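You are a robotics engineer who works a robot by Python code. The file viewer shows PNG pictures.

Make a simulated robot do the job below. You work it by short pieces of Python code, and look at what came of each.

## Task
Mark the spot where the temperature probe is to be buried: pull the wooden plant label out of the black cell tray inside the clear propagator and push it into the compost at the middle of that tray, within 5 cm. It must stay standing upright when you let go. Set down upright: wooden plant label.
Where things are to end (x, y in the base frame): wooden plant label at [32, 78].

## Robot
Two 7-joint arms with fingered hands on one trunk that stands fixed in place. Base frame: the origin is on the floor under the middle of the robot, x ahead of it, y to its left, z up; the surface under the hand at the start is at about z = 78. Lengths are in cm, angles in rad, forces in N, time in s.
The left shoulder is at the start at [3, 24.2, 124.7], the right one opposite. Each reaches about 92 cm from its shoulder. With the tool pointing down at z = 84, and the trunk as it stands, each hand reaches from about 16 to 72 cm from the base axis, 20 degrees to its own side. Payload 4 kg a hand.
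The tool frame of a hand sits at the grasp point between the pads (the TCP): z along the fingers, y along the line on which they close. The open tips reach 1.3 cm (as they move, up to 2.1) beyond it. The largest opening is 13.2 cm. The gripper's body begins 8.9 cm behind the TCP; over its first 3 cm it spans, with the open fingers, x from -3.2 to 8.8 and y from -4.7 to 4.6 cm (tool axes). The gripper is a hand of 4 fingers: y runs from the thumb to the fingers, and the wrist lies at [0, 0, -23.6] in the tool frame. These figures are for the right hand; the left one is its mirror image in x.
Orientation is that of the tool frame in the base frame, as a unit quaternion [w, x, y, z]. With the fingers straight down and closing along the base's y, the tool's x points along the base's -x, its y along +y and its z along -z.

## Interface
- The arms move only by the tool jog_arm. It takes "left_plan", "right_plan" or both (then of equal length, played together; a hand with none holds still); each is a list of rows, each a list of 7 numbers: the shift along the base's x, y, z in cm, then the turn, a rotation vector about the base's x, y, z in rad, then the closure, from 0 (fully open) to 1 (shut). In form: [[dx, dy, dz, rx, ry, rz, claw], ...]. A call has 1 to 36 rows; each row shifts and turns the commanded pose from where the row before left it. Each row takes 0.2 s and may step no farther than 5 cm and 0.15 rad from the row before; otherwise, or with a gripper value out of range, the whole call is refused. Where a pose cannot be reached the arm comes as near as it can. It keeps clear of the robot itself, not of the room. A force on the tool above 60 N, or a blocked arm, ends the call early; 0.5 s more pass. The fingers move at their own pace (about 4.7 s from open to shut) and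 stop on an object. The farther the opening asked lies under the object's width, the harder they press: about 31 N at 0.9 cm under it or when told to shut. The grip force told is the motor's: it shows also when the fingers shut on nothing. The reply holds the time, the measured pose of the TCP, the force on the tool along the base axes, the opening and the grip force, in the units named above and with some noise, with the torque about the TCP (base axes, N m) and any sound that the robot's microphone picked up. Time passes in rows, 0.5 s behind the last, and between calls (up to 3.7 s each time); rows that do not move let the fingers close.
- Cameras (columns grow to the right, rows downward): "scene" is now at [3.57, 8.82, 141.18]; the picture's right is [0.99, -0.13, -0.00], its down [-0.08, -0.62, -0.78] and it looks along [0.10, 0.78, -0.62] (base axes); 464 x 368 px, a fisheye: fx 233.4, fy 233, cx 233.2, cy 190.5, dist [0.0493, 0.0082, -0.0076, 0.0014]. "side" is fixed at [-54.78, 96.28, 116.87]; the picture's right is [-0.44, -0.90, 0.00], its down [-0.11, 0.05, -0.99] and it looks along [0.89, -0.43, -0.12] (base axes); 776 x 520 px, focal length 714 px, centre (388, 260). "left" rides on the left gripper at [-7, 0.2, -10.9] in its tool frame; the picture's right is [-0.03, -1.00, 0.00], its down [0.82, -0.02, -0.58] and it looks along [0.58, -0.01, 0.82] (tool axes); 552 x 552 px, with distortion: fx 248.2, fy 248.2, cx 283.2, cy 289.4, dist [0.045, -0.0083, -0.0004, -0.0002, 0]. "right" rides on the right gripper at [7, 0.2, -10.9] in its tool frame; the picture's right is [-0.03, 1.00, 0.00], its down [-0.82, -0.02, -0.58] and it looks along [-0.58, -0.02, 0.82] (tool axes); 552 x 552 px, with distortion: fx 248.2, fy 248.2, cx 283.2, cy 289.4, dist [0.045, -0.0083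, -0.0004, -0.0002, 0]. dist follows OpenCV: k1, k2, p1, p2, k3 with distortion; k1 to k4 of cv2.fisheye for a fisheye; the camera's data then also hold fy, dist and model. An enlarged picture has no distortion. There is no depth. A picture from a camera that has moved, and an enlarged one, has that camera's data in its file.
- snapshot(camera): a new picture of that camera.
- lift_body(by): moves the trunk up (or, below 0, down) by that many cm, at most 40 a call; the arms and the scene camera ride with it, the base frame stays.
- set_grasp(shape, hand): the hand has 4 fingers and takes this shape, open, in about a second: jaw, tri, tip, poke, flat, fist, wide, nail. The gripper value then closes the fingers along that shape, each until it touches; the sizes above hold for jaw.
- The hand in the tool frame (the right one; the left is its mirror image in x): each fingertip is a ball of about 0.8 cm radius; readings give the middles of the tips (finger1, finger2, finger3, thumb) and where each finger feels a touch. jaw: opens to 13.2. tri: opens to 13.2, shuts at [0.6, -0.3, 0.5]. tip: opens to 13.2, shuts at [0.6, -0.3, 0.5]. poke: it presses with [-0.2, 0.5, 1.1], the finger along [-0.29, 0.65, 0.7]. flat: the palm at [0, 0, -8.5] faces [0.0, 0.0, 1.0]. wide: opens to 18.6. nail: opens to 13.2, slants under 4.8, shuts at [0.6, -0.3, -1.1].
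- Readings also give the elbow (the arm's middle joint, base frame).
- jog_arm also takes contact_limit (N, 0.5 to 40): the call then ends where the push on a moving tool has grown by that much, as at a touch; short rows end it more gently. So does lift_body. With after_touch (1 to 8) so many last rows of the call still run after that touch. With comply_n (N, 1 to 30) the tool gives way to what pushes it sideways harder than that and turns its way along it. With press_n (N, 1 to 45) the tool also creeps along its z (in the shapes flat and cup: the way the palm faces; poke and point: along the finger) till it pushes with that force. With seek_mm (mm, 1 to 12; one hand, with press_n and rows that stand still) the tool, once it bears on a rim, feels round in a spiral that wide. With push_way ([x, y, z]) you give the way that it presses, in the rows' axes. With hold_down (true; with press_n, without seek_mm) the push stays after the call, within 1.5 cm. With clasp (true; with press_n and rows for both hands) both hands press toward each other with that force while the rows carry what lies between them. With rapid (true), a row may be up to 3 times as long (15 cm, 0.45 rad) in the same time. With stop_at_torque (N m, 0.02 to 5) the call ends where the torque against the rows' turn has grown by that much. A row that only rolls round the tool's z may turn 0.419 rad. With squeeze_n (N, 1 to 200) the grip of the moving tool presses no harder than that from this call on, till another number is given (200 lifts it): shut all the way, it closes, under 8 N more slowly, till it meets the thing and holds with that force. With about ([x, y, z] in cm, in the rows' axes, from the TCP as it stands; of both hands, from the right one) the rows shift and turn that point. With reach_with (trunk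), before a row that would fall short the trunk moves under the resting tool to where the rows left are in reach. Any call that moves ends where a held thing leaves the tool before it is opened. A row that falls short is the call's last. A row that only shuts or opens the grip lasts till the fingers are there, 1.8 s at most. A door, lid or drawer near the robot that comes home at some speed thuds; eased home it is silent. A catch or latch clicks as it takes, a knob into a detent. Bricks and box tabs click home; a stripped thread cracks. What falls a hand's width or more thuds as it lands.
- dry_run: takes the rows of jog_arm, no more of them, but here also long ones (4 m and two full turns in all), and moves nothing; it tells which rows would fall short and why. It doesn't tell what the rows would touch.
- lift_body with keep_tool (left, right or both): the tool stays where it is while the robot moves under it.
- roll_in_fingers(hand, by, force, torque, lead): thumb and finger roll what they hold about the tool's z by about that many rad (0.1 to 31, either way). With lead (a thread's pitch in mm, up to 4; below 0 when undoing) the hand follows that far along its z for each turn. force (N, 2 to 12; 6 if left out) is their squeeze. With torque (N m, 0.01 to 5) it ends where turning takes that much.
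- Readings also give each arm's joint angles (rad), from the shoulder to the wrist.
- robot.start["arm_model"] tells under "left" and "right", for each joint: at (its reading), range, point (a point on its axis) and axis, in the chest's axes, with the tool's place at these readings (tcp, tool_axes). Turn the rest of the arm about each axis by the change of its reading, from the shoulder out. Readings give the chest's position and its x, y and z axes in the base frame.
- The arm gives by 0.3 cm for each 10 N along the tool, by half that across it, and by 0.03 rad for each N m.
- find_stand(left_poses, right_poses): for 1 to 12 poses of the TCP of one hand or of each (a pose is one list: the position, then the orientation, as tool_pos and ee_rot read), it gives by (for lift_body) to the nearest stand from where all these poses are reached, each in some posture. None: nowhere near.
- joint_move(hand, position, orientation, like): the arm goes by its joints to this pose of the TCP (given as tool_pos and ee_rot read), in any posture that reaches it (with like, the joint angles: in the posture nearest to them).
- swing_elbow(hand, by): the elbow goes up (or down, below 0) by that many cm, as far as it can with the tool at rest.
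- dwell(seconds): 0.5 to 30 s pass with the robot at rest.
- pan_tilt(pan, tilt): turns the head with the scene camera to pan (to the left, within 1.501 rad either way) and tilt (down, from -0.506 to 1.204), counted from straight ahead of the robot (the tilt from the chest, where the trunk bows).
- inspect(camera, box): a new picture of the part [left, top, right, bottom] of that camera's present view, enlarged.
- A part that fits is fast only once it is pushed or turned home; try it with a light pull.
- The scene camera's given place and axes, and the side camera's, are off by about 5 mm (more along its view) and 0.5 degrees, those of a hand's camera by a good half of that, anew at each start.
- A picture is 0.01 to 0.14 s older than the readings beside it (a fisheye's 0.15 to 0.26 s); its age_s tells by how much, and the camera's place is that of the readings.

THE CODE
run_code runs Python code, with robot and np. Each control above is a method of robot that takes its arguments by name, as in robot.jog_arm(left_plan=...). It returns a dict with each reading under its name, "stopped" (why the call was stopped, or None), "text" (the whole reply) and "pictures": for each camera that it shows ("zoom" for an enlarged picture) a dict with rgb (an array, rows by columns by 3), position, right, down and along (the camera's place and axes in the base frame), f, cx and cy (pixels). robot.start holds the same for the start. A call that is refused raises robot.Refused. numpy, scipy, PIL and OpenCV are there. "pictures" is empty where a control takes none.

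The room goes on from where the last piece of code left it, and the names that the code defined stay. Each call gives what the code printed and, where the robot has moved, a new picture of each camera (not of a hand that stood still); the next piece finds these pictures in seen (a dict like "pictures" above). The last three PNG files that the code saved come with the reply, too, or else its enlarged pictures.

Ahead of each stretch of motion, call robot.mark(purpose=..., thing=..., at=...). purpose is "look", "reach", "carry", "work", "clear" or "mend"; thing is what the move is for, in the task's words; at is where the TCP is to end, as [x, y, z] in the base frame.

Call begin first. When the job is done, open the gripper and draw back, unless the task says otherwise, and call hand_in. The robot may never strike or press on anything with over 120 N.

Request:
begin()

```text
The code runs in /workdir/runs/start0.
time: 0.0
left_tool_pos: [15.77, 62.85, 108.82]
left_ee_rot: [0.0, -0.001, 1.0, 0.0]
left_contact_force: [-0.1, -0.3, -0.1]
left_torque: [0.04, -0.01, 0.01]
left_gripper_width: 13.22
left_gripper_force: 0.1
left_shape: jaw
left_fingertips: [[-1.84, 7.44, 0.49], [1.85, 7.43, 0.48], [1.85, -7.35, 0.48], [-1.82, -7.4, 0.53]]
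left_joint angles: [1.223, 2.265, -1.203, 2.019, -1.325, 1.524, -1.777]
left_elbow: [-15.67, 53.14, 133.49]
right_tool_pos: [46.85, 5.03, 113.72]
right_ee_rot: [0.001, -0.001, 1.0, -0.001]
right_contact_force: [0.7, 0.1, 0.6]
right_torque: [-0.03, -0.01, -0.03]
right_gripper_width: 13.19
right_gripper_force: 0.0
right_shape: jaw
right_fingertips: [[1.79, 7.41, 0.51], [-1.85, 7.36, 0.52], [-1.82, -7.42, 0.46], [1.73, -7.48, 0.49]]
right_joint angles: [1.566, 0.068, -1.145, 1.489, 1.487, -1.988, -0.178]
right_elbow: [38.55, -23.94, 124.51]
trunk travel left (down, up): [-47.3, 28.3]
chest position: [1.01, 0.07, 124.58]
chest axes: [[0.9993, 0.0003, -0.038], [-0.0003, 1.0, -0.0001], [0.038, 0.0001, 0.9993]]
head pan, tilt: [1.443, 0.672]
at 0 s; pictures: scene, right, left, side
```

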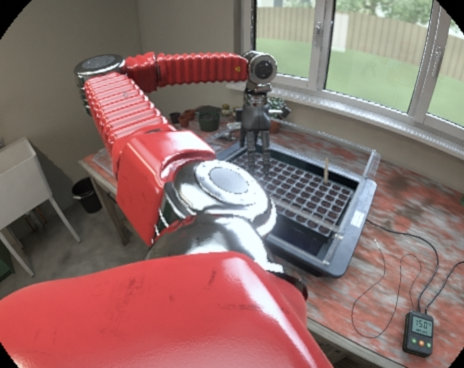

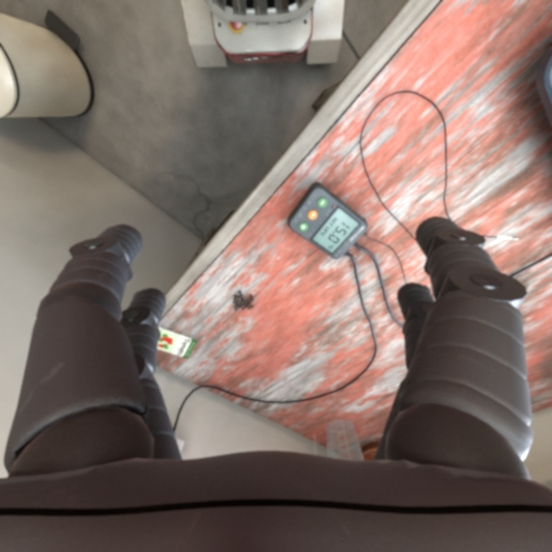

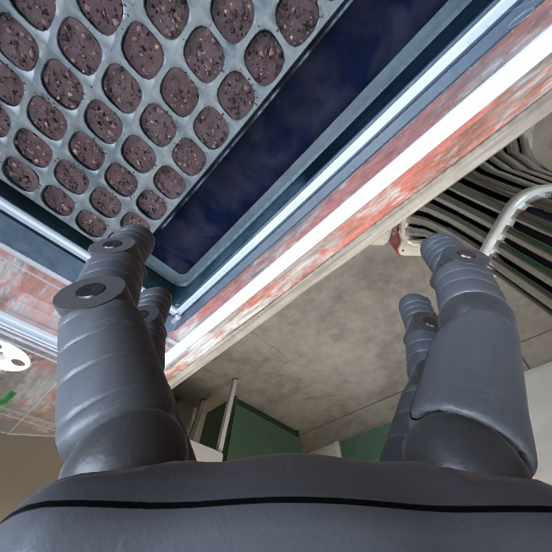

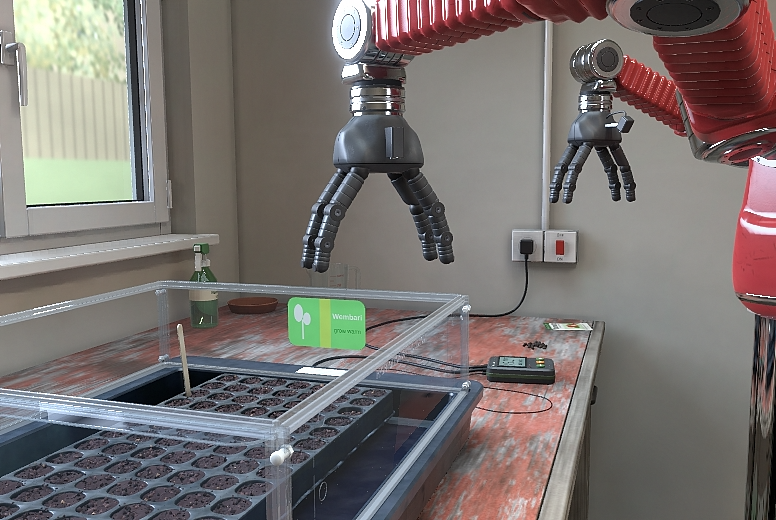

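```python
from PIL import Image
print({k:(v if k not in('pictures','arm_model','text') else '...') for k,v in robot.start.items()})
print(robot.start['arm_model'])
for k,p in robot.start['pictures'].items():
    print(k,{a:b for a,b in p.items() if a!='rgb'})
z1=robot.inspect(camera='scene',box=[220,110,400,290])['pictures']['zoom']
z2=robot.inspect(camera='side',box=[120,300,260,420])['pictures']['zoom']
z3=robot.inspect(camera='scene',box=[300,145,355,200])['pictures']['zoom']
for i,z in enumerate([z1,z2,z3]):
    print({a:b for a,b in z.items() if a!='rgb'}, z['rgb'].shape)
    Image.fromarray(z['rgb']).save(f'z{i}.png')
```

```text
{'stopped': None, 'text': '...', 'time': 0.0, 'left_tool_pos': [15.77, 62.85, 108.82], 'left_ee_rot': [0.0, -0.001, 1.0, 0.0], 'left_contact_force': [-0.1, -0.3, -0.1], 'left_torque': [0.04, -0.01, 0.01], 'left_gripper_width': 13.22, 'left_gripper_force': 0.1, 'left_shape': 'jaw', 'left_fingertips': [[-1.84, 7.44, 0.49], [1.85, 7.43, 0.48], [1.85, -7.35, 0.48], [-1.82, -7.4, 0.53]], 'left_joint angles': [1.223, 2.265, -1.203, 2.019, -1.325, 1.524, -1.777], 'left_elbow': [-15.67, 53.14, 133.49], 'right_tool_pos': [46.85, 5.03, 113.72], 'right_ee_rot': [0.001, -0.001, 1.0, -0.001], 'right_contact_force': [0.7, 0.1, 0.6], 'right_torque': [-0.03, -0.01, -0.03], 'right_gripper_width': 13.19, 'right_gripper_force': 0.0, 'right_shape': 'jaw', 'right_fingertips': [[1.79, 7.41, 0.51], [-1.85, 7.36, 0.52], [-1.82, -7.42, 0.46], [1.73, -7.48, 0.49]], 'right_joint angles': [1.566, 0.068, -1.145, 1.489, 1.487, -1.988, -0.178], 'right_elbow': [38.55, -23.94, 124.51], 'trunk travel left (down, up)': [-47.3, 28.3], 'chest position': [1.01, 0.07, 124.58], 'chest axes': [[0.9993, 0.0003, -0.038], [-0.0003, 1.0, -0.0001], [0.038, 0.0001, 0.9993]], 'head pan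, tilt': [1.443, 0.672], 'pictures': '...', 'arm_model': '...'}
{'left': {'at': [1.22278, 2.26474, -1.20323, 2.01882, -1.32401, 1.5235, -1.77709], 'range': [[-1.15192, 2.96706], [-0.40143, 2.56563], [-2.56563, 2.56563], [0.03491, 2.51327], [-2.86234, 2.86234], [-2.00713, 2.00713], [-3.00197, 3.00197]], 'point': [[1.93, 17.03, 0.15], [1.93, 24.23, 0.15], [-4.45, 32.38, 2.46], [-16.87, 53.25, 8.14], [-7.25, 58.33, 8.77], [14.47, 62.88, 8.54], [14.68, 62.88, 3.05]], 'axis': [[0.0, -1.0, -0.0001], [0.3406, -0.0001, 0.9402], [0.6013, -0.7688, -0.2179], [-0.0582, 0.2299, -0.9715], [-0.9787, -0.2049, 0.0101], [-0.205, 0.9787, -0.0075], [-0.038, -0.0003, 0.9993]], 'slides': [False, False, False, False, False, False, False], 'tcp': [15.37, 62.88, -15.07], 'tool_axes': [[-0.9993, -0.0002, -0.038], [-0.0002, 1.0, 0.0002], [0.038, 0.0003, -0.9993]]}, 'right': {'at': [1.56539, 0.06877, -1.14441, 1.48946, 1.48737, -1.9888, -0.17785], 'range': [[-1.15192, 2.96706], [-0.40143, 2.56563], [-2.56563, 2.56563], [0.03491, 2.51327], [-2.86234, 2.86234], [-2.00713, 2.00713], [-3.00197, 3.00197]], 'point': [[1.93, -17.05, 0.15], [1.93, -24.25, 0.15], [12.52, -24.98, 0.09], [37.41, -23.88, 1.25], [41.98, -14.92, 5.43], [45.21, 5.05, 14.56], [45.42, 5.05, 9.07]], 'axis': [[0.0, -1.0, -0.0001], [-0.0049, 0.0001, -1.0], [0.9976, -0.0687, -0.0049], [-0.024, -0.4127, 0.9105], [0.1455, 0.8997, 0.4116], [0.9836, -0.1762, 0.0375], [0.0381, -0.0002, -0.9993]], 'slides': [False, False, False, False, False, False, False], 'tcp': [46.11, 5.05, -9.05], 'tool_axes': [[-0.9993, -0.0007, -0.0381], [-0.0007, 1.0, -0.0002], [0.0381, -0.0002, -0.9993]]}}
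scene {'position': array([  3.57,   8.82, 141.18]), 'right': array([ 9.919e-01, -1.267e-01, -5.000e-04]), 'down': array([-0.0792, -0.6172, -0.7828]), 'along': array([ 0.0989,  0.7765, -0.6222]), 'f': 233.4, 'cx': 233.2, 'cy': 190.5, 'fy': 233.0, 'dist': array([ 0.0493,  0.0082, -0.0076,  0.0014]), 'model': 'fisheye', 'age_s': 0.192}
right {'position': array([ 39.89,   5.19, 124.24]), 'right': array([ 2.400e-02,  9.997e-01, -3.000e-04]), 'down': array([ 0.816 , -0.0193,  0.5777]), 'along': array([ 0.5776, -0.0141, -0.8163]), 'f': 248.2, 'cx': 283.2, 'cy': 289.4, 'fy': 248.2, 'dist': array([ 0.045 , -0.0083, -0.0004, -0.0002,  0.    ]), 'model': 'radial', 'age_s': 0.043}
left {'position': array([ 22.85,  63.02, 119.64]), 'right': array([ 0.025 , -0.9997, -0.0013]), 'down': array([-0.8154, -0.0211,  0.5785]), 'along': array([-0.5783, -0.0134, -0.8157]), 'f': 248.2, 'cx': 283.2, 'cy': 289.4, 'fy': 248.2, 'dist': array([ 0.045 , -0.0083, -0.0004, -0.0002,  0.    ]), 'model': 'radial', 'age_s': 0.051}
side {'position': array([-54.78,  96.28, 116.87]), 'right': array([-0.4353, -0.9003,  0.    ]), 'down': array([-0.1053,  0.0509, -0.9931]), 'along': array([ 0.8941, -0.4323, -0.117 ]), 'f': 714.3, 'cx': 388.0, 'cy': 260.0, 'age_s': 0.025}
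{'position': array([  3.57,   8.82, 141.18]), 'right': array([ 9.919e-01, -1.267e-01, -5.000e-04]), 'down': array([-0.0792, -0.6172, -0.7828]), 'along': array([ 0.0989,  0.7765, -0.6222]), 'f': 485.4, 'cx': 29.4, 'cy': 204.6, 'age_s': 0.192} (464, 464, 3)
{'position': array([-54.78,  96.28, 116.87]), 'right': array([-0.4353, -0.9003,  0.    ]), 'down': array([-0.1053,  0.0509, -0.9931]), 'along': array([ 0.8941, -0.4323, -0.117 ]), 'f': 3095.5, 'cx': 1246.0, 'cy': -173.3, 'age_s': 0.025} (520, 776, 3)
{'position': array([  3.57,   8.82, 141.18]), 'right': array([ 9.919e-01, -1.267e-01, -5.000e-04]), 'down': array([-0.0792, -0.6172, -0.7828]), 'along': array([ 0.0989,  0.7765, -0.6222]), 'f': 1658.7, 'cx': -486.2, 'cy': 373.1, 'age_s': 0.192} (464, 464, 3)
at 0 s; pictures: z0.png, z1.png, z2.png
```

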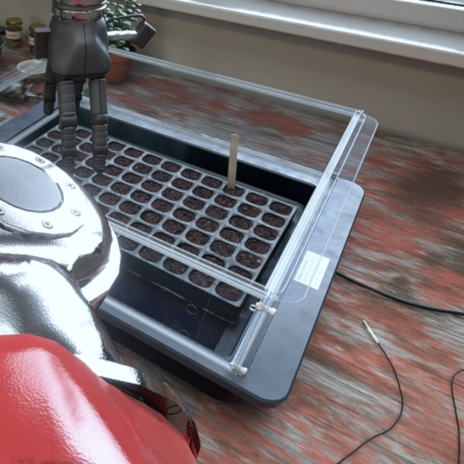

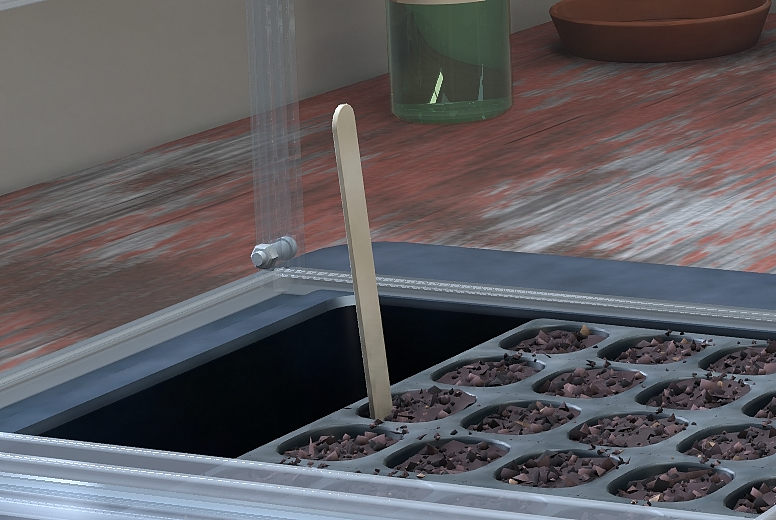

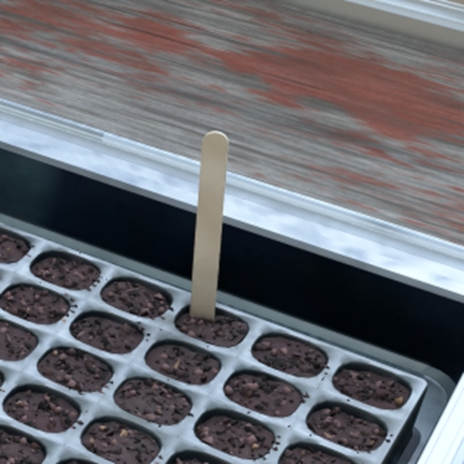

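```python
import cv2
np.set_printoptions(precision=3,suppress=True)
def ray(p,u,v):
    fx=p['f'];fy=p.get('fy',fx)
    K=np.array([[fx,0,p['cx']],[0,fy,p['cy']],[0,0,1.]])
    pt=np.array([[[u,v]]],float)
    if p.get('model')=='fisheye': x,y=cv2.fisheye.undistortPoints(pt,K,np.array(p['dist']))[0,0]
    elif p.get('model')=='radial': x,y=cv2.undistortPoints(pt,K,np.array(p['dist']))[0,0]
    else: x,y=(u-p['cx'])/fx,(v-p['cy'])/fy
    d=x*np.array(p['right'])+y*np.array(p['down'])+np.array(p['along'])
    return np.array(p['position'],float),d/np.linalg.norm(d)
def proj(p,P):
    d=np.array(P,float)-p['position']
    c=np.array([[[d@p['right'],d@p['down'],d@p['along']]]])
    fx=p['f'];fy=p.get('fy',fx)
    K=np.array([[fx,0,p['cx']],[0,fy,p['cy']],[0,0,1.]])
    if p.get('model')=='fisheye': return cv2.fisheye.projectPoints(c,np.zeros(3),np.zeros(3),K,np.array(p['dist']))[0][0,0]
    return cv2.projectPoints(c,np.zeros(3),np.zeros(3),K,np.array(p.get('dist',np.zeros(5))))[0][0,0]
def tri(*rs):
    A=np.zeros((3,3));b=np.zeros(3)
    for o,d in rs:
        M=np.eye(3)-np.outer(d,d);A+=M;b+=M@o
    P=np.linalg.solve(A,b)
    return P,[float(np.linalg.norm(np.cross(P-o,d))) for o,d in rs]
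def onz(r,z):
    o,d=r;return o+d*(z-o[2])/d[2]
top=tri(ray(z2,343,104),ray(z3,216,131));bot=tri(ray(z2,381,418),ray(z3,202,318))
print(top,bot, (top[0]-bot[0]), np.linalg.norm(top[0]-bot[0]))
S=robot.start['pictures']
print('far right top corner',tri(ray(S['side'],160,286),ray(z1,360,114)))
print('near right top corner',tri(ray(S['side'],462,298),ray(z1,270,298)))
print(proj(S['side'],[32,78,86]),proj(S['scene'],[32,78,86]),proj(z1,[32,78,86]),proj(S['left'],[32,78,86]))
z4=robot.inspect(camera='side',box=[0,260,390,520])['pictures']['zoom']
z5=robot.inspect(camera='side',box=[200,260,590,520])['pictures']['zoom']
z6=robot.inspect(camera='scene',box=[200,90,320,210])['pictures']['zoom']
for i,z in enumerate([z4,z5,z6]):
    Image.fromarray(z['rgb']).save(f'z{i}.png')
```

```text
(array([49.703, 79.519, 96.227]), [0.6718833204508617, 0.6718833204509108]) (array([51.469, 78.345, 84.731]), [0.6309851370041302, 0.6309851370041397]) [-1.766  1.174 11.495] 11.689344961300879
far right top corner (array([72.412, 78.926, 98.748]), [0.8531701823873805, 0.8531701823873903])
near right top corner (array([34.692, 40.997, 99.046]), [0.23336282846469775, 0.2333628284647274])
[217.106 425.048] [282.552 186.058] [133.369 195.226] [107.199 -36.66 ]
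at 0 s; pictures: z0.png, z1.png, z2.png
```

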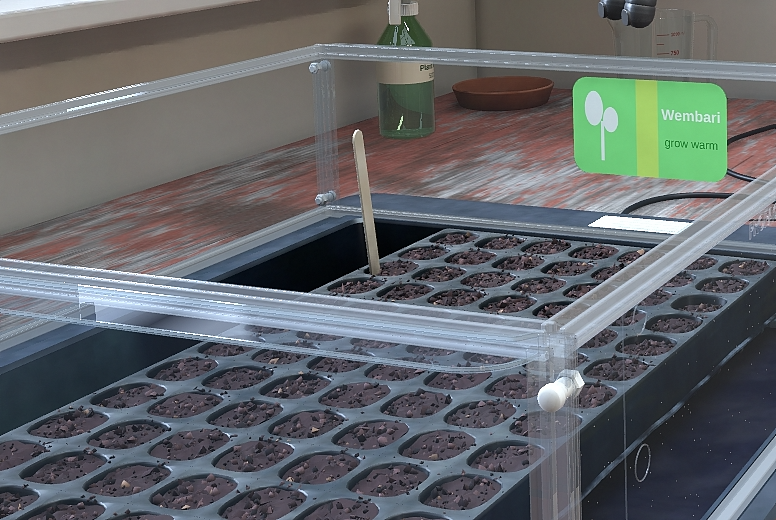

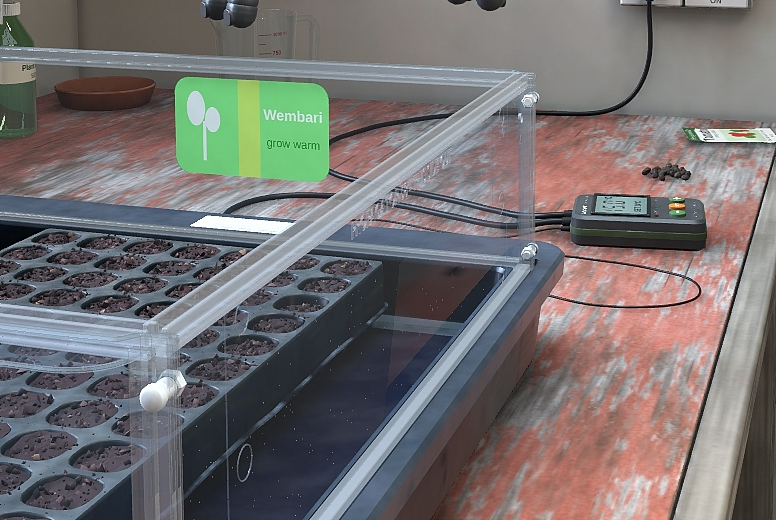

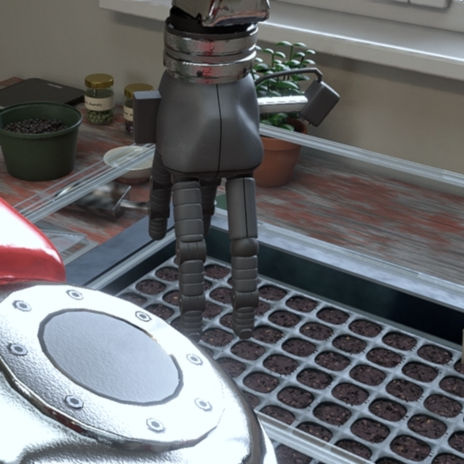

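```python
from scipy.spatial.transform import Rotation as Rot
def q2R(q): return Rot.from_quat([q[1],q[2],q[3],q[0]])
def R2q(R):
    x,y,z,w=R.as_quat();return [float(w),float(x),float(y),float(z)]
def frame(zdir,ydir):
    z=np.array(zdir,float);z/=np.linalg.norm(z)
    y=np.array(ydir,float);y-=z*(y@z);y/=np.linalg.norm(y)
    return Rot.from_matrix(np.c_[np.cross(y,z),y,z])
p0=np.array(robot.start['left_tool_pos']);R0=q2R(robot.start['left_ee_rot'])
ax=(top[0]-bot[0]);ax/=np.linalg.norm(ax)
n=np.array([np.cos(np.radians(52)),np.sin(np.radians(52)),0])
G=top[0]-2.5*ax
for tilt in [0,5,10,15,20]:
    zd=-ax*np.cos(np.radians(tilt))+n*np.sin(np.radians(tilt))
    R=frame(zd,n)
    r=robot.find_stand(left_poses=[list(G)+R2q(R),list(G+ax*7)+R2q(R)])
    d=robot.dry_run(left_plan=[list(G-p0)+list((R*R0.inv()).as_rotvec())+[0.5]])
    print(tilt,r['text'],'|',d['text'])
z7=robot.inspect(camera='side',box=[150,315,230,400])['pictures']['zoom']
z8=robot.inspect(camera='scene',box=[310,153,342,185])['pictures']['zoom']
z9=robot.inspect(camera='left',box=[0,0,360,360])['pictures']['zoom']
for i,z in enumerate([z7,z8,z9]):
    print({a:b for a,b in z.items() if a!='rgb'}, z['rgb'].shape)
    Image.fromarray(z['rgb']).save(f'z{i}.png')
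```

```text
0 by: None | left hand would fall short: row 1 (row 1: joint 7 at its end (1 is at the shoulder); short by 4.7 cm and 0.07 rad; no clear posture reaches the last pose from here; it does with the tool turned by [0.401, -0.314, 0.087] rad about the base axes; with reach_with the robot looks for a place from which the rows are in reach)
left fingertips at the last pose, as now bent (base frame): [[56.1, 84.0, 93.8], [53.4, 86.2, 93.1], [44.3, 74.5, 92.9], [47.0, 72.3, 93.6]]
5 by: None | left hand would fall short: row 1 (row 1: joint 7 at its end (1 is at the shoulder); short by 2.5 cm and 0.035 rad; no clear posture reaches the last pose from here; it does with the tool turned by [0.506, 0.07, 0.105] rad about the base axes; with reach_with the robot looks for a place from which the rows are in reach)
left fingertips at the last pose, as now bent (base frame): [[56.1, 84.1, 94.4], [53.3, 86.3, 93.8], [44.4, 74.5, 92.3], [47.2, 72.3, 92.9]]
10 by: None | every row is in reach
left fingertips at the last pose, as now bent (base frame): [[55.9, 84.1, 95.0], [53.2, 86.3, 94.4], [44.6, 74.5, 91.7], [47.4, 72.4, 92.3]]
15 by: None | every row is in reach
left fingertips at the last pose, as now bent (base frame): [[55.8, 84.1, 95.7], [53.0, 86.3, 95.0], [44.8, 74.6, 91.1], [47.6, 72.4, 91.7]]
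20 by: -10.0 | every row is in reach
left fingertips at the last pose, as now bent (base frame): [[55.6, 84.0, 96.3], [52.8, 86.2, 95.6], [45.0, 74.8, 90.5], [47.8, 72.6, 91.1]]
{'position': array([-54.78,  96.28, 116.87]), 'right': array([-0.435, -0.9  ,  0.   ]), 'down': array([-0.105,  0.051, -0.993]), 'along': array([ 0.894, -0.432, -0.117]), 'f': 4370.1, 'cx': 1599.3, 'cy': -336.5, 'age_s': 0.025} (520, 776, 3)
{'position': array([  3.57,   8.82, 141.18]), 'right': array([ 0.992, -0.127, -0.001]), 'down': array([-0.079, -0.617, -0.783]), 'along': array([ 0.099,  0.776, -0.622]), 'f': 1730.9, 'cx': -495.9, 'cy': 402.7, 'age_s': 0.192} (464, 464, 3)
{'position': array([ 22.85,  63.02, 119.64]), 'right': array([ 0.025, -1.   , -0.001]), 'down': array([-0.815, -0.021,  0.579]), 'along': array([-0.578, -0.013, -0.816]), 'f': 394.2, 'cx': 430.8, 'cy': 439.8, 'age_s': 0.051} (552, 552, 3)
at 0 s; pictures: scene, side, z0.png, z1.png, z2.png
```

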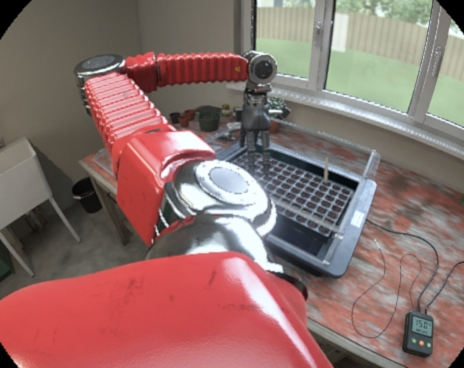

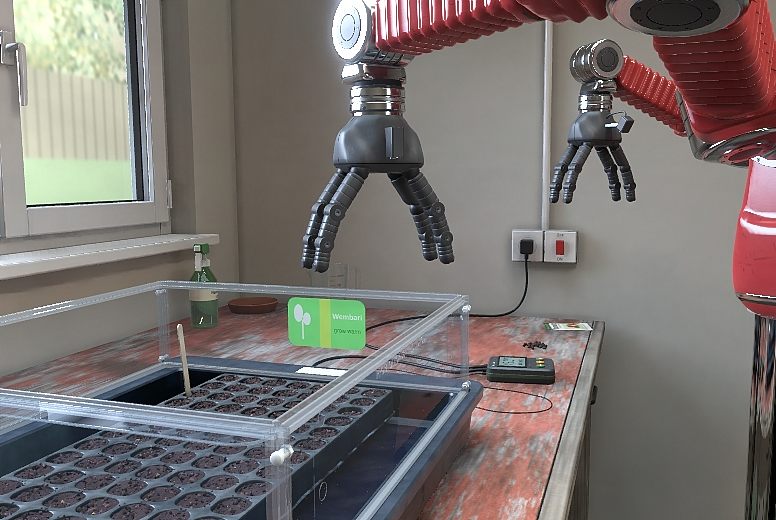

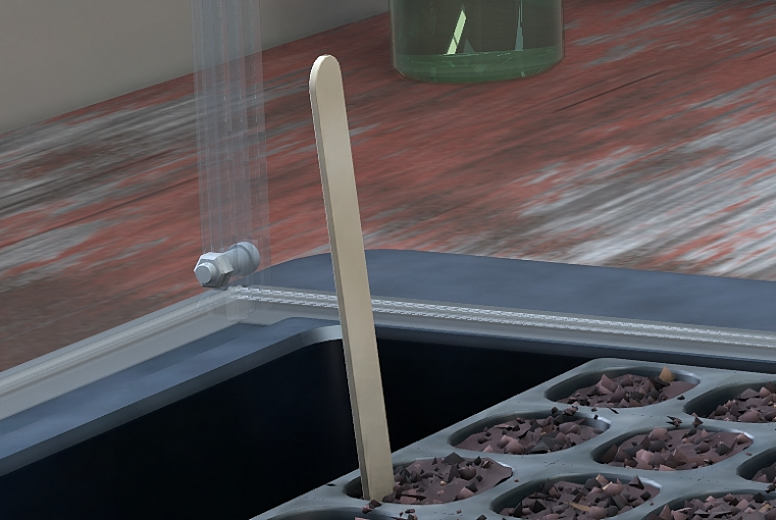

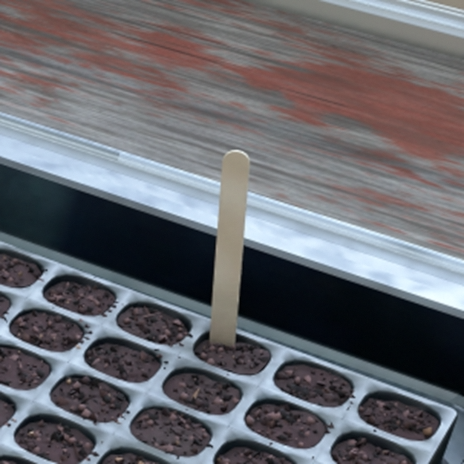

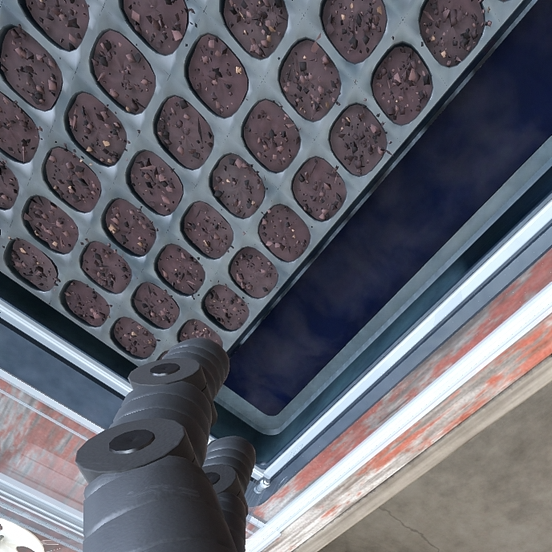

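```python
def ease(N):
    t=np.linspace(0,1,N+1);return t*t*(3-2*t)
def rows(pa,Ra,pb,Rb,N,c0,c1=None):
    s=ease(N);rv=(Rb*Ra.inv()).as_rotvec();d=np.array(pb)-np.array(pa)
    c1=c0 if c1 is None else c1
    return [[float(x) for x in list(d*(s[i+1]-s[i]))+list(rv*(s[i+1]-s[i]))+[c0+(c1-c0)*(i+1)/N]] for i in range(N)]
def show(r):
    print({k:v for k,v in r.items() if k.startswith('left') or k in('stopped','time','sound','chest position')})
n=np.array([np.cos(np.radians(55)),np.sin(np.radians(55)),0])
tilt=np.radians(13)
zd=-ax*np.cos(tilt)+n*np.sin(tilt);Rg=frame(zd,n)
pinch=np.array([-0.6,-0.3,0.5])
Pg=top[0]-2.0*ax-Rg.apply(pinch)
Ppre=Pg-7.5*Rg.apply([0,0,1])
plan=rows(p0,R0,Ppre,Rg,18,0,0.68)
d=robot.dry_run(left_plan=plan+[list(Pg-Ppre)+[0,0,0,0.68]]);print(Pg,Ppre,d['text'])
if 'every row is in reach' in d['text']:
    robot.mark(purpose='reach',thing='wooden plant label',at=[float(x) for x in Pg])
    r=robot.set_grasp(shape='tip',hand='left');show(r)
    r=robot.jog_arm(left_plan=plan);print(r['text'])
```

```text
[49.541 79.86  94.697] [ 47.472  79.212 101.877] every row is in reach
left fingertips at the last pose, as now bent (base frame): [[55.1, 85.0, 96.3], [52.2, 87.1, 95.6], [44.4, 74.9, 92.3], [47.3, 72.9, 92.9]]
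{'stopped': None, 'time': 0.9, 'left_tool_pos': [15.72, 62.88, 108.8], 'left_ee_rot': [-0.001, -0.001, 1.0, 0.0], 'left_contact_force': [0.0, -0.6, 0.7], 'left_torque': [0.02, -0.02, 0.03], 'left_gripper_width': 13.22, 'left_gripper_force': 0.1, 'left_shape': 'tip', 'left_fingertips': [[-1.84, 7.44, 0.49], [1.85, 7.43, 0.48], [1.85, -7.35, 0.48], [-1.82, -7.4, 0.53]], 'left_joint angles': [1.223, 2.265, -1.204, 2.018, -1.325, 1.524, -1.778], 'left_elbow': [-15.5, 53.15, 133.58], 'chest position': [1.01, 0.07, 124.58]}
time: 5.0
left_tool_pos: [47.63, 79.23, 101.93]
left_ee_rot: [0.12, 0.29, 0.946, 0.082]
left_contact_force: [0.3, 0.1, 0.5]
left_torque: [-0.01, -0.01, -0.04]
left_gripper_width: 3.91
left_gripper_force: 0.1
left_shape: tip
left_fingertips: [[-1.76, 2.45, 0.39], [1.8, 2.55, 0.38], [1.81, -2.42, 0.31], [-1.85, -2.75, 0.42]]
left_joint angles: [1.272, 1.3, -1.021, 0.784, -1.721, 1.382, -2.721]
left_elbow: [15.0, 57.64, 122.2]
right_tool_pos: [46.84, 5.05, 113.68]
right_ee_rot: [0.0, -0.001, 1.0, -0.001]
right_contact_force: [0.4, 1.1, -0.1]
right_torque: [0.01, 0.0, 0.0]
right_gripper_width: 13.19
right_gripper_force: 0.0
right_shape: jaw
right_fingertips: [[1.79, 7.41, 0.51], [-1.85, 7.36, 0.52], [-1.82, -7.42, 0.46], [1.73, -7.48, 0.49]]
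right_joint angles: [1.564, 0.068, -1.145, 1.491, 1.487, -1.988, -0.176]
right_elbow: [38.53, -23.63, 124.27]
left joints allow a turn about the tool's z of: [0.175, -5.585]
trunk travel left (down, up): [-47.3, 28.3]
chest position: [1.04, 0.07, 124.61]
chest axes: [[0.9993, 0.0002, -0.0382], [-0.0002, 1.0, -0.0001], [0.0382, 0.0001, 0.9993]]
head pan, tilt: [1.443, 0.672]
at 5 s; pictures: scene, left, side
```

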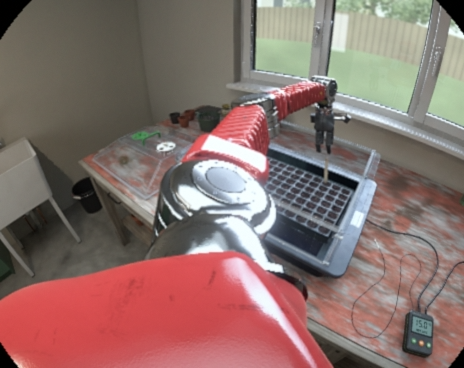

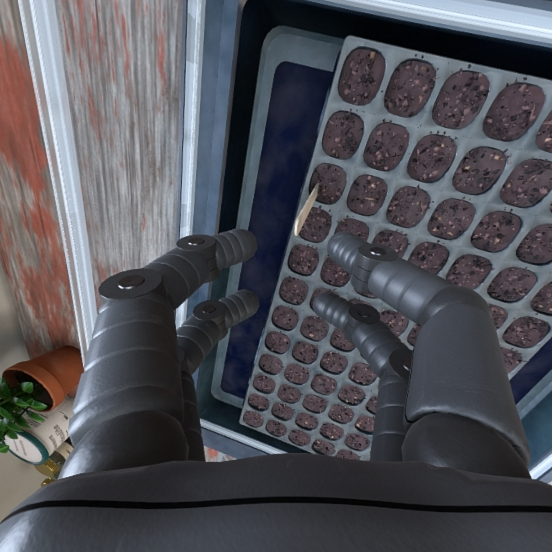

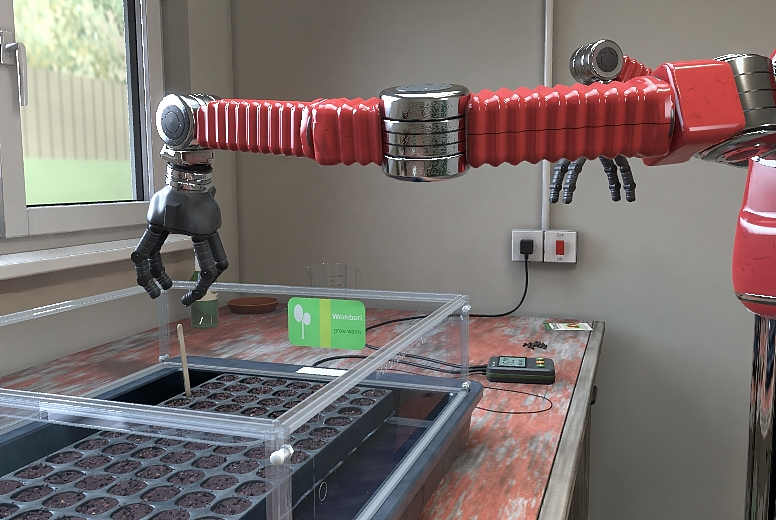

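```python
cur=r
za=robot.inspect(camera='left',box=[210,160,390,340])['pictures']['zoom']
zb=robot.inspect(camera='side',box=[100,250,260,410])['pictures']['zoom']
zc=robot.inspect(camera='scene',box=[297,130,353,186])['pictures']['zoom']
P=np.array(r['left_tool_pos']);R=q2R(r['left_ee_rot'])
tips=[P+R.apply(t) for t in r['left_fingertips']]
print(np.array(tips))
for i,z in enumerate([za,zb,zc]):
    print({a:b for a,b in z.items() if a!='rgb'}, z['rgb'].shape)
    im=z['rgb'].copy()
    for t in tips:
        u=proj(z,t);rad=0.8*z['f']/((t-z['position'])@z['along']);print(u,rad)
        cv2.circle(im,(int(round(u[0])),int(round(u[1]))),int(rad),(0,255,0),1)
    for t in (top[0],bot[0]):
        u=proj(z,t);cv2.circle(im,(int(round(u[0])),int(round(u[1]))),3,(255,0,0),1)
    Image.fromarray(im).save(f'z{i}.png')
L1=seen['left']
```

```text
[[ 50.446  80.268 102.423]
 [ 47.638  82.372 101.816]
 [ 44.982  78.305 100.764]
 [ 47.776  75.964 101.242]]
{'position': array([ 50.16,  74.61, 113.46]), 'right': array([-0.509, -0.832, -0.221]), 'down': array([-0.825,  0.398,  0.402]), 'along': array([-0.246,  0.386, -0.889]), 'f': 766.9, 'cx': 224.9, 'cy': 395.4, 'age_s': 0.035} (552, 552, 3)
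[ 69.332 239.942] 51.4480586479669
[ 81.731 422.463] 43.91943111593773
[354.33  430.724] 43.863696470606186
[403.132 241.596] 51.25496723707798
{'position': array([-54.78,  96.28, 116.87]), 'right': array([-0.435, -0.9  ,  0.   ]), 'down': array([-0.105,  0.051, -0.993]), 'along': array([ 0.894, -0.432, -0.117]), 'f': 2321.6, 'cx': 1064.0, 'cy': 32.5, 'age_s': 0.042} (520, 776, 3)
[354.384  87.935] 18.08539389727708
[314.76  113.301] 18.695208674194543
[424.181 139.936] 18.788496569679104
[465.998 116.17 ] 18.154035186677604
{'position': array([  3.61,   8.82, 141.21]), 'right': array([ 0.992, -0.127, -0.001]), 'down': array([-0.08 , -0.617, -0.783]), 'along': array([ 0.099,  0.776, -0.622]), 'f': 1612.7, 'cx': -450.5, 'cy': 478.8, 'age_s': 0.176} (464, 464, 3)
[265.819 144.513] 15.313675664841856
[194.125 139.999] 15.00490921153919
[174.522 197.438] 15.503801853676778
[249.454 207.898] 15.85398466102643
at 5 s; pictures: z0.png, z1.png, z2.png
```

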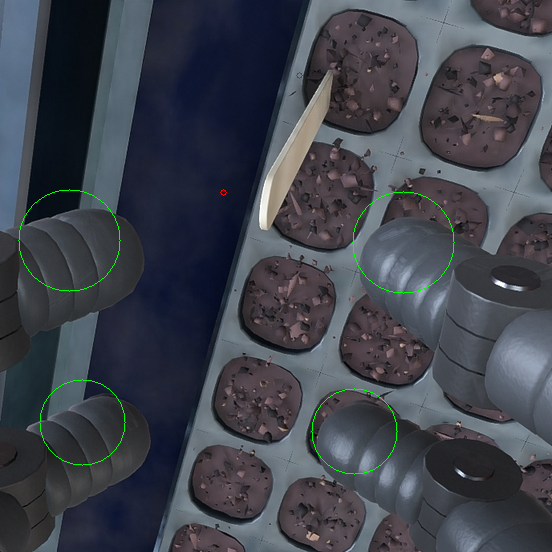

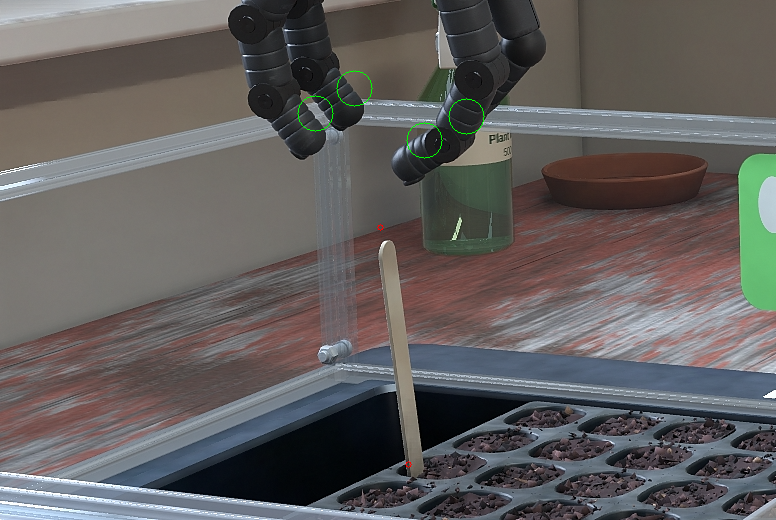

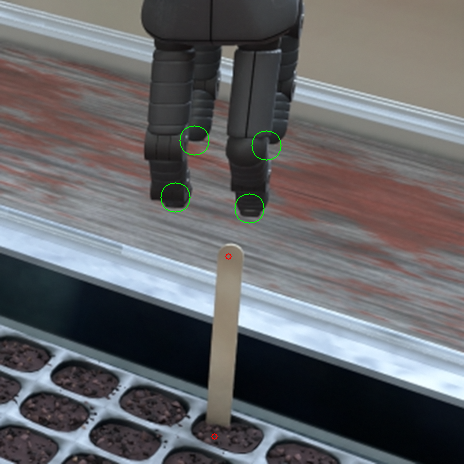

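```python
s=robot.snapshot(camera='left');print(s['text'])
zd1=robot.inspect(camera='left',box=[262,165,354,257])['pictures']['zoom']
zd2=robot.inspect(camera='side',box=[120,260,230,345])['pictures']['zoom']
for i,z in enumerate([zd1,zd2]):
    print({a:b for a,b in z.items() if a!='rgb'}, z['rgb'].shape)
    Image.fromarray(z['rgb']).save(f'y{i}.png')
print(robot.dry_run(left_plan=[[0,0,0,0,0,0,0.68]])['text'])
```

```text
taken
{'position': array([ 50.16,  74.61, 113.46]), 'right': array([-0.509, -0.832, -0.221]), 'down': array([-0.825,  0.398,  0.402]), 'along': array([-0.246,  0.386, -0.889]), 'f': 1493.7, 'cx': 127.4, 'cy': 742.9, 'age_s': 0.035} (552, 552, 3)
{'position': array([-54.78,  96.28, 116.87]), 'right': array([-0.435, -0.9  ,  0.   ]), 'down': array([-0.105,  0.051, -0.993]), 'along': array([ 0.894, -0.432, -0.117]), 'f': 4370.1, 'cx': 1691.1, 'cy': 0.0, 'age_s': 0.042} (520, 776, 3)
every row is in reach
left fingertips at the last pose, as now bent (base frame): [[50.4, 80.3, 102.5], [47.5, 82.4, 101.8], [44.9, 78.4, 100.7], [47.6, 76.0, 101.2]]
at 5 s; pictures: scene, side, y0.png, y1.png
```

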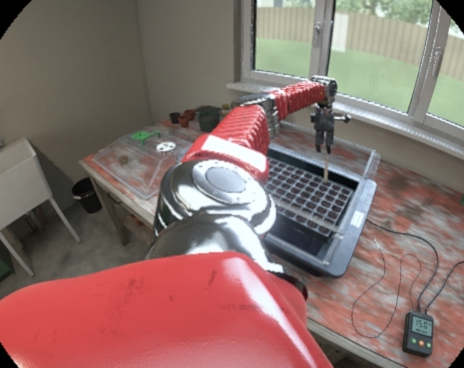

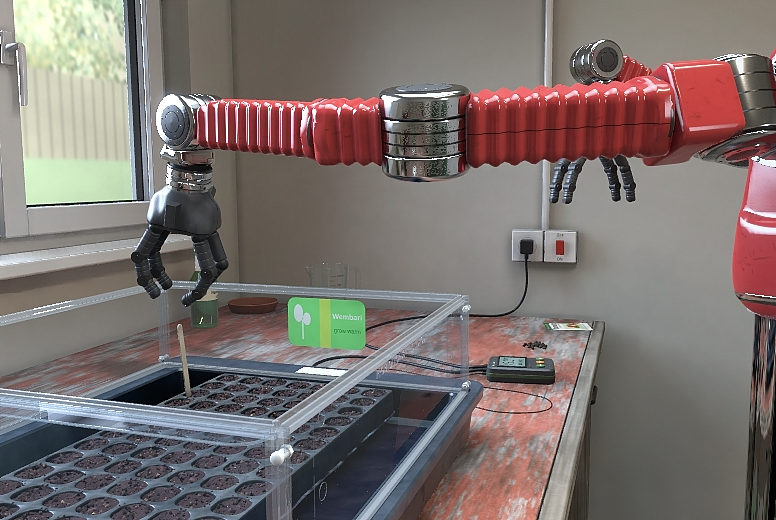

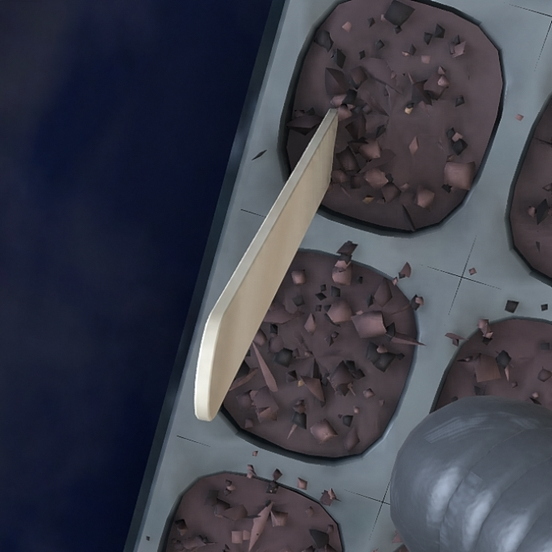

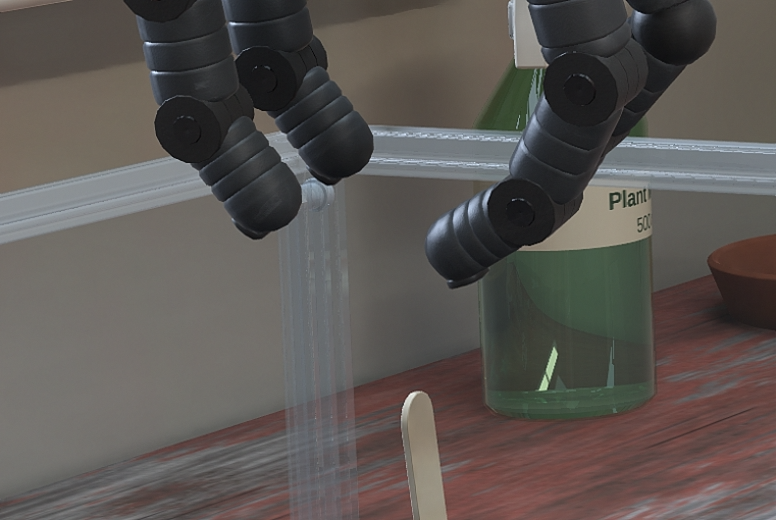

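```python
from scipy.optimize import least_squares
def adj(p,e):
    q=dict(p);B=np.c_[p['right'],p['down'],p['along']]
    q['position']=np.array(p['position'])+B@e[:3]
    B2=B@Rot.from_rotvec(e[3:]).as_matrix()
    q['right'],q['down'],q['along']=B2.T
    return q
tips0=[p0+R0.apply(t) for t in robot.start['left_fingertips']]
tipsv=[P+R.apply(t) for t in [[-1.8,2.36,.4],[1.8,2.36,.4],[1.8,-2.28,.35],[-1.8,-2.6,.4]]]
known=[('left',za,tipsv[0],(93,258),6),('left',za,tipsv[1],(106,437),6),('left',za,tipsv[2],(360,445),6),('left',za,tipsv[3],(408,268),6),
 ('side',zd2,tipsv[0],(338,146),5),('side',zd2,tipsv[1],(267,200),5),('side',zd2,tipsv[2],(460,250),5),
 ('scene',zc,tipsv[2],(171,190),3),('scene',zc,tipsv[3],(250,200),3)]
print([proj(S['left'],t) for t in tips0]);print([proj(S['side'],t) for t in tips0]);print([proj(z6,t) for t in tips0])
known+=[('left',S['left'],tips0[0],(137,241),3),('left',S['left'],tips0[1],(156,301),3),('left',S['left'],tips0[2],(414,308),3),('left',S['left'],tips0[3],(440,251),3),
 ('side',S['side'],tips0[0],(308,262),1.5),('side',S['side'],tips0[1],(321,265),1.5),('side',S['side'],tips0[2],(446,257),1.5),('side',S['side'],tips0[3],(430,254),1.5),
 ('scene',z6,tips0[2],(190,331),3),('scene',z6,tips0[3],(243,328),3)]
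unk=[[('left',zd1,(205,385),8),('side',z7,(325,56),3),('scene',z8,(236,152),2)],
     [('left',zd1,(330,143),8),('side',z7,(378,498),5),('scene',z8,(223,344),3)],
     [('left',L1,(347,36),1.5),('side',z7,(603,358),8),('scene',z8,(457,407),3)]]
ci={'left':0,'side':1,'scene':2}
def res(x):
    E=x[:18].reshape(3,6);X=x[18:].reshape(-1,3);o=[]
    o+=list(E[0]/([.3]*3+[.005]*3))+list(E[1]/([.5,.5,.8]+[.009]*3))+list(E[2]/([.5,.5,.8]+[.009]*3))
    for c,p,Q,uv,s_ in known:o+=list((proj(adj(p,E[ci[c]]),Q)-uv)/s_)
    for Q,obs in zip(X,unk):
        for c,p,uv,s_ in obs:o+=list((proj(adj(p,E[ci[c]]),Q)-uv)/s_)
    return np.array(o)
sol=least_squares(res,np.r_[np.zeros(18),top[0],bot[0],[61,72,85]])
E=sol.x[:18].reshape(3,6);X=sol.x[18:].reshape(-1,3)
print(E,X,sol.fun.round(1))
T,B=X[0],X[1];a2=(T-B)/np.linalg.norm(T-B);print(a2,np.linalg.norm(T-B),R.inv().apply(T-P),R.inv().apply(a2))
# label plane from its two long edges in the hand camera
c=adj(zd1,E[0])
for uv in[(334,111),(327,180)]:print(onz(ray(c,*uv),B[2]))
c=adj(L1,E[0])
for uv in[(361,76),(343,134),(327,183),(313,225),(303,259),(293,290),(285,318),(277,342),(270,364),(263,385),(258,403),(253,419),(410,87),(461,99),(515,110)]:print(uv,onz(ray(c,*uv),X[2][2]))
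```

```text
[array([129.846, 239.312]), array([152.047, 299.977]), array([409.956, 304.823]), array([434.758, 246.023])]
[array([312.717, 255.704]), array([325.081, 259.176]), array([448.719, 252.502]), array([432.953, 249.896])]
[array([197.977, 233.894]), array([154.778, 236.533]), array([187.84 , 335.947]), array([239.227, 333.097])]
[[-0.239 -0.215 -0.11   0.004 -0.001 -0.003]
 [ 0.319 -0.019  0.455  0.007  0.001  0.009]
 [-0.099  0.324 -0.251  0.002 -0.002  0.008]] [[49.293 78.828 96.736]
 [51.038 77.684 85.441]
 [59.729 70.313 85.92 ]] [-0.8 -0.7 -0.4  0.7 -0.2 -0.6  0.6 -0.   0.6  0.8  0.1  1.  -0.2  0.6
 -0.3  0.2 -0.2  0.9 -0.  -0.5  0.2 -0.2 -0.2 -0.3 -0.  -0.8  0.1  0.9
 -0.1  0.2  0.1 -0.6  1.7 -0.6 -0.1 -1.1 -0.   1.2  0.5  1.  -0.2  0.6
 -0.4  0.4  0.6 -0.2  0.2  0.1 -0.1  0.2  0.   0.5  0.   0.5 -0.6  0.4
  0.2 -0.1 -0.3 -0.3 -0.1  0.4 -0.4  0.1  0.3 -0.1 -0.   0.2 -0.  -0.6
 -0.4 -0.3 -1.   0.4]
[-0.152  0.1    0.983] 11.485888753649274 [-0.632 -0.616  5.397] [ 0.002  0.222 -0.975]
[51.443 77.328 85.441]
[50.519 77.96  85.441]
(361, 76) [56.76  70.433 85.92 ]
(343, 134) [53.878 73.396 85.92 ]
(327, 183) [50.987 76.481 85.92 ]
(313, 225) [48.059 79.649 85.92 ]
(303, 259) [45.232 82.494 85.92 ]
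(293, 290) [42.341 85.554 85.92 ]
(285, 318) [39.327 88.558 85.92 ]
(277, 342) [36.504 91.589 85.92 ]
(270, 364) [33.617 94.622 85.92 ]
(263, 385) [30.591 97.87  85.92 ]
(258, 403) [ 27.692 100.759  85.92 ]
(253, 419) [ 24.923 103.646  85.92 ]
(410, 87) [53.838 67.553 85.92 ]
(461, 99) [50.878 64.72  85.92 ]
(515, 110) [47.99  61.853 85.92 ]
at 5 s; pictures: none, as the robot has not moved
```

```python
pinch=np.array([-1.8,-0.05,0.4])
Pg=T-1.8*a2-R.apply(pinch)
plan=rows(P,R,Pg,R,8,0.68,0.78)
d=robot.dry_run(left_plan=plan+[list(a2*6-n*1.0)+[0,0,0,0.78]]);print(Pg,d['text'])
if 'every row is in reach' in d['text']:
    robot.mark(purpose='reach',thing='wooden plant label',at=[float(x) for x in Pg])
    r=robot.jog_arm(left_plan=plan);show(r)
    za=robot.inspect(camera='left',box=[225,180,365,320])['pictures']['zoom']
    zb=robot.inspect(camera='side',box=[110,290,260,405])['pictures']['zoom']
    zc=robot.inspect(camera='scene',box=[297,134,353,190])['pictures']['zoom']
    for i,z in enumerate([za,zb,zc]): Image.fromarray(z['rgb']).save(f'z{i}.png')
```

```text
[48.038 79.678 95.037] every row is in reach
left fingertips at the last pose, as now bent (base frame): [[49.3, 80.6, 101.5], [46.4, 82.6, 100.8], [43.9, 78.6, 99.7], [46.6, 76.2, 100.2]]
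{'stopped': None, 'time': 7.8, 'left_tool_pos': [48.03, 79.68, 95.12], 'left_ee_rot': [0.12, 0.288, 0.946, 0.082], 'left_contact_force': [0.1, 0.9, -0.4], 'left_torque': [0.0, 0.0, 0.03], 'left_gripper_width': 2.95, 'left_gripper_force': 0.1, 'left_shape': 'tip', 'left_fingertips': [[-1.79, 2.28, 0.54], [1.76, 2.32, 0.51], [1.79, -2.34, 0.52], [-1.77, -2.24, 0.51]], 'left_joint angles': [1.148, 1.243, -1.028, 0.684, -1.656, 1.244, -2.773], 'left_elbow': [16.0, 57.09, 119.87], "left joints allow a turn about the tool's z of": [0.175, -5.76], 'chest position': [1.04, 0.07, 124.61]}
at 8 s; pictures: scene, left, side, z0.png, z1.png, z2.png
```

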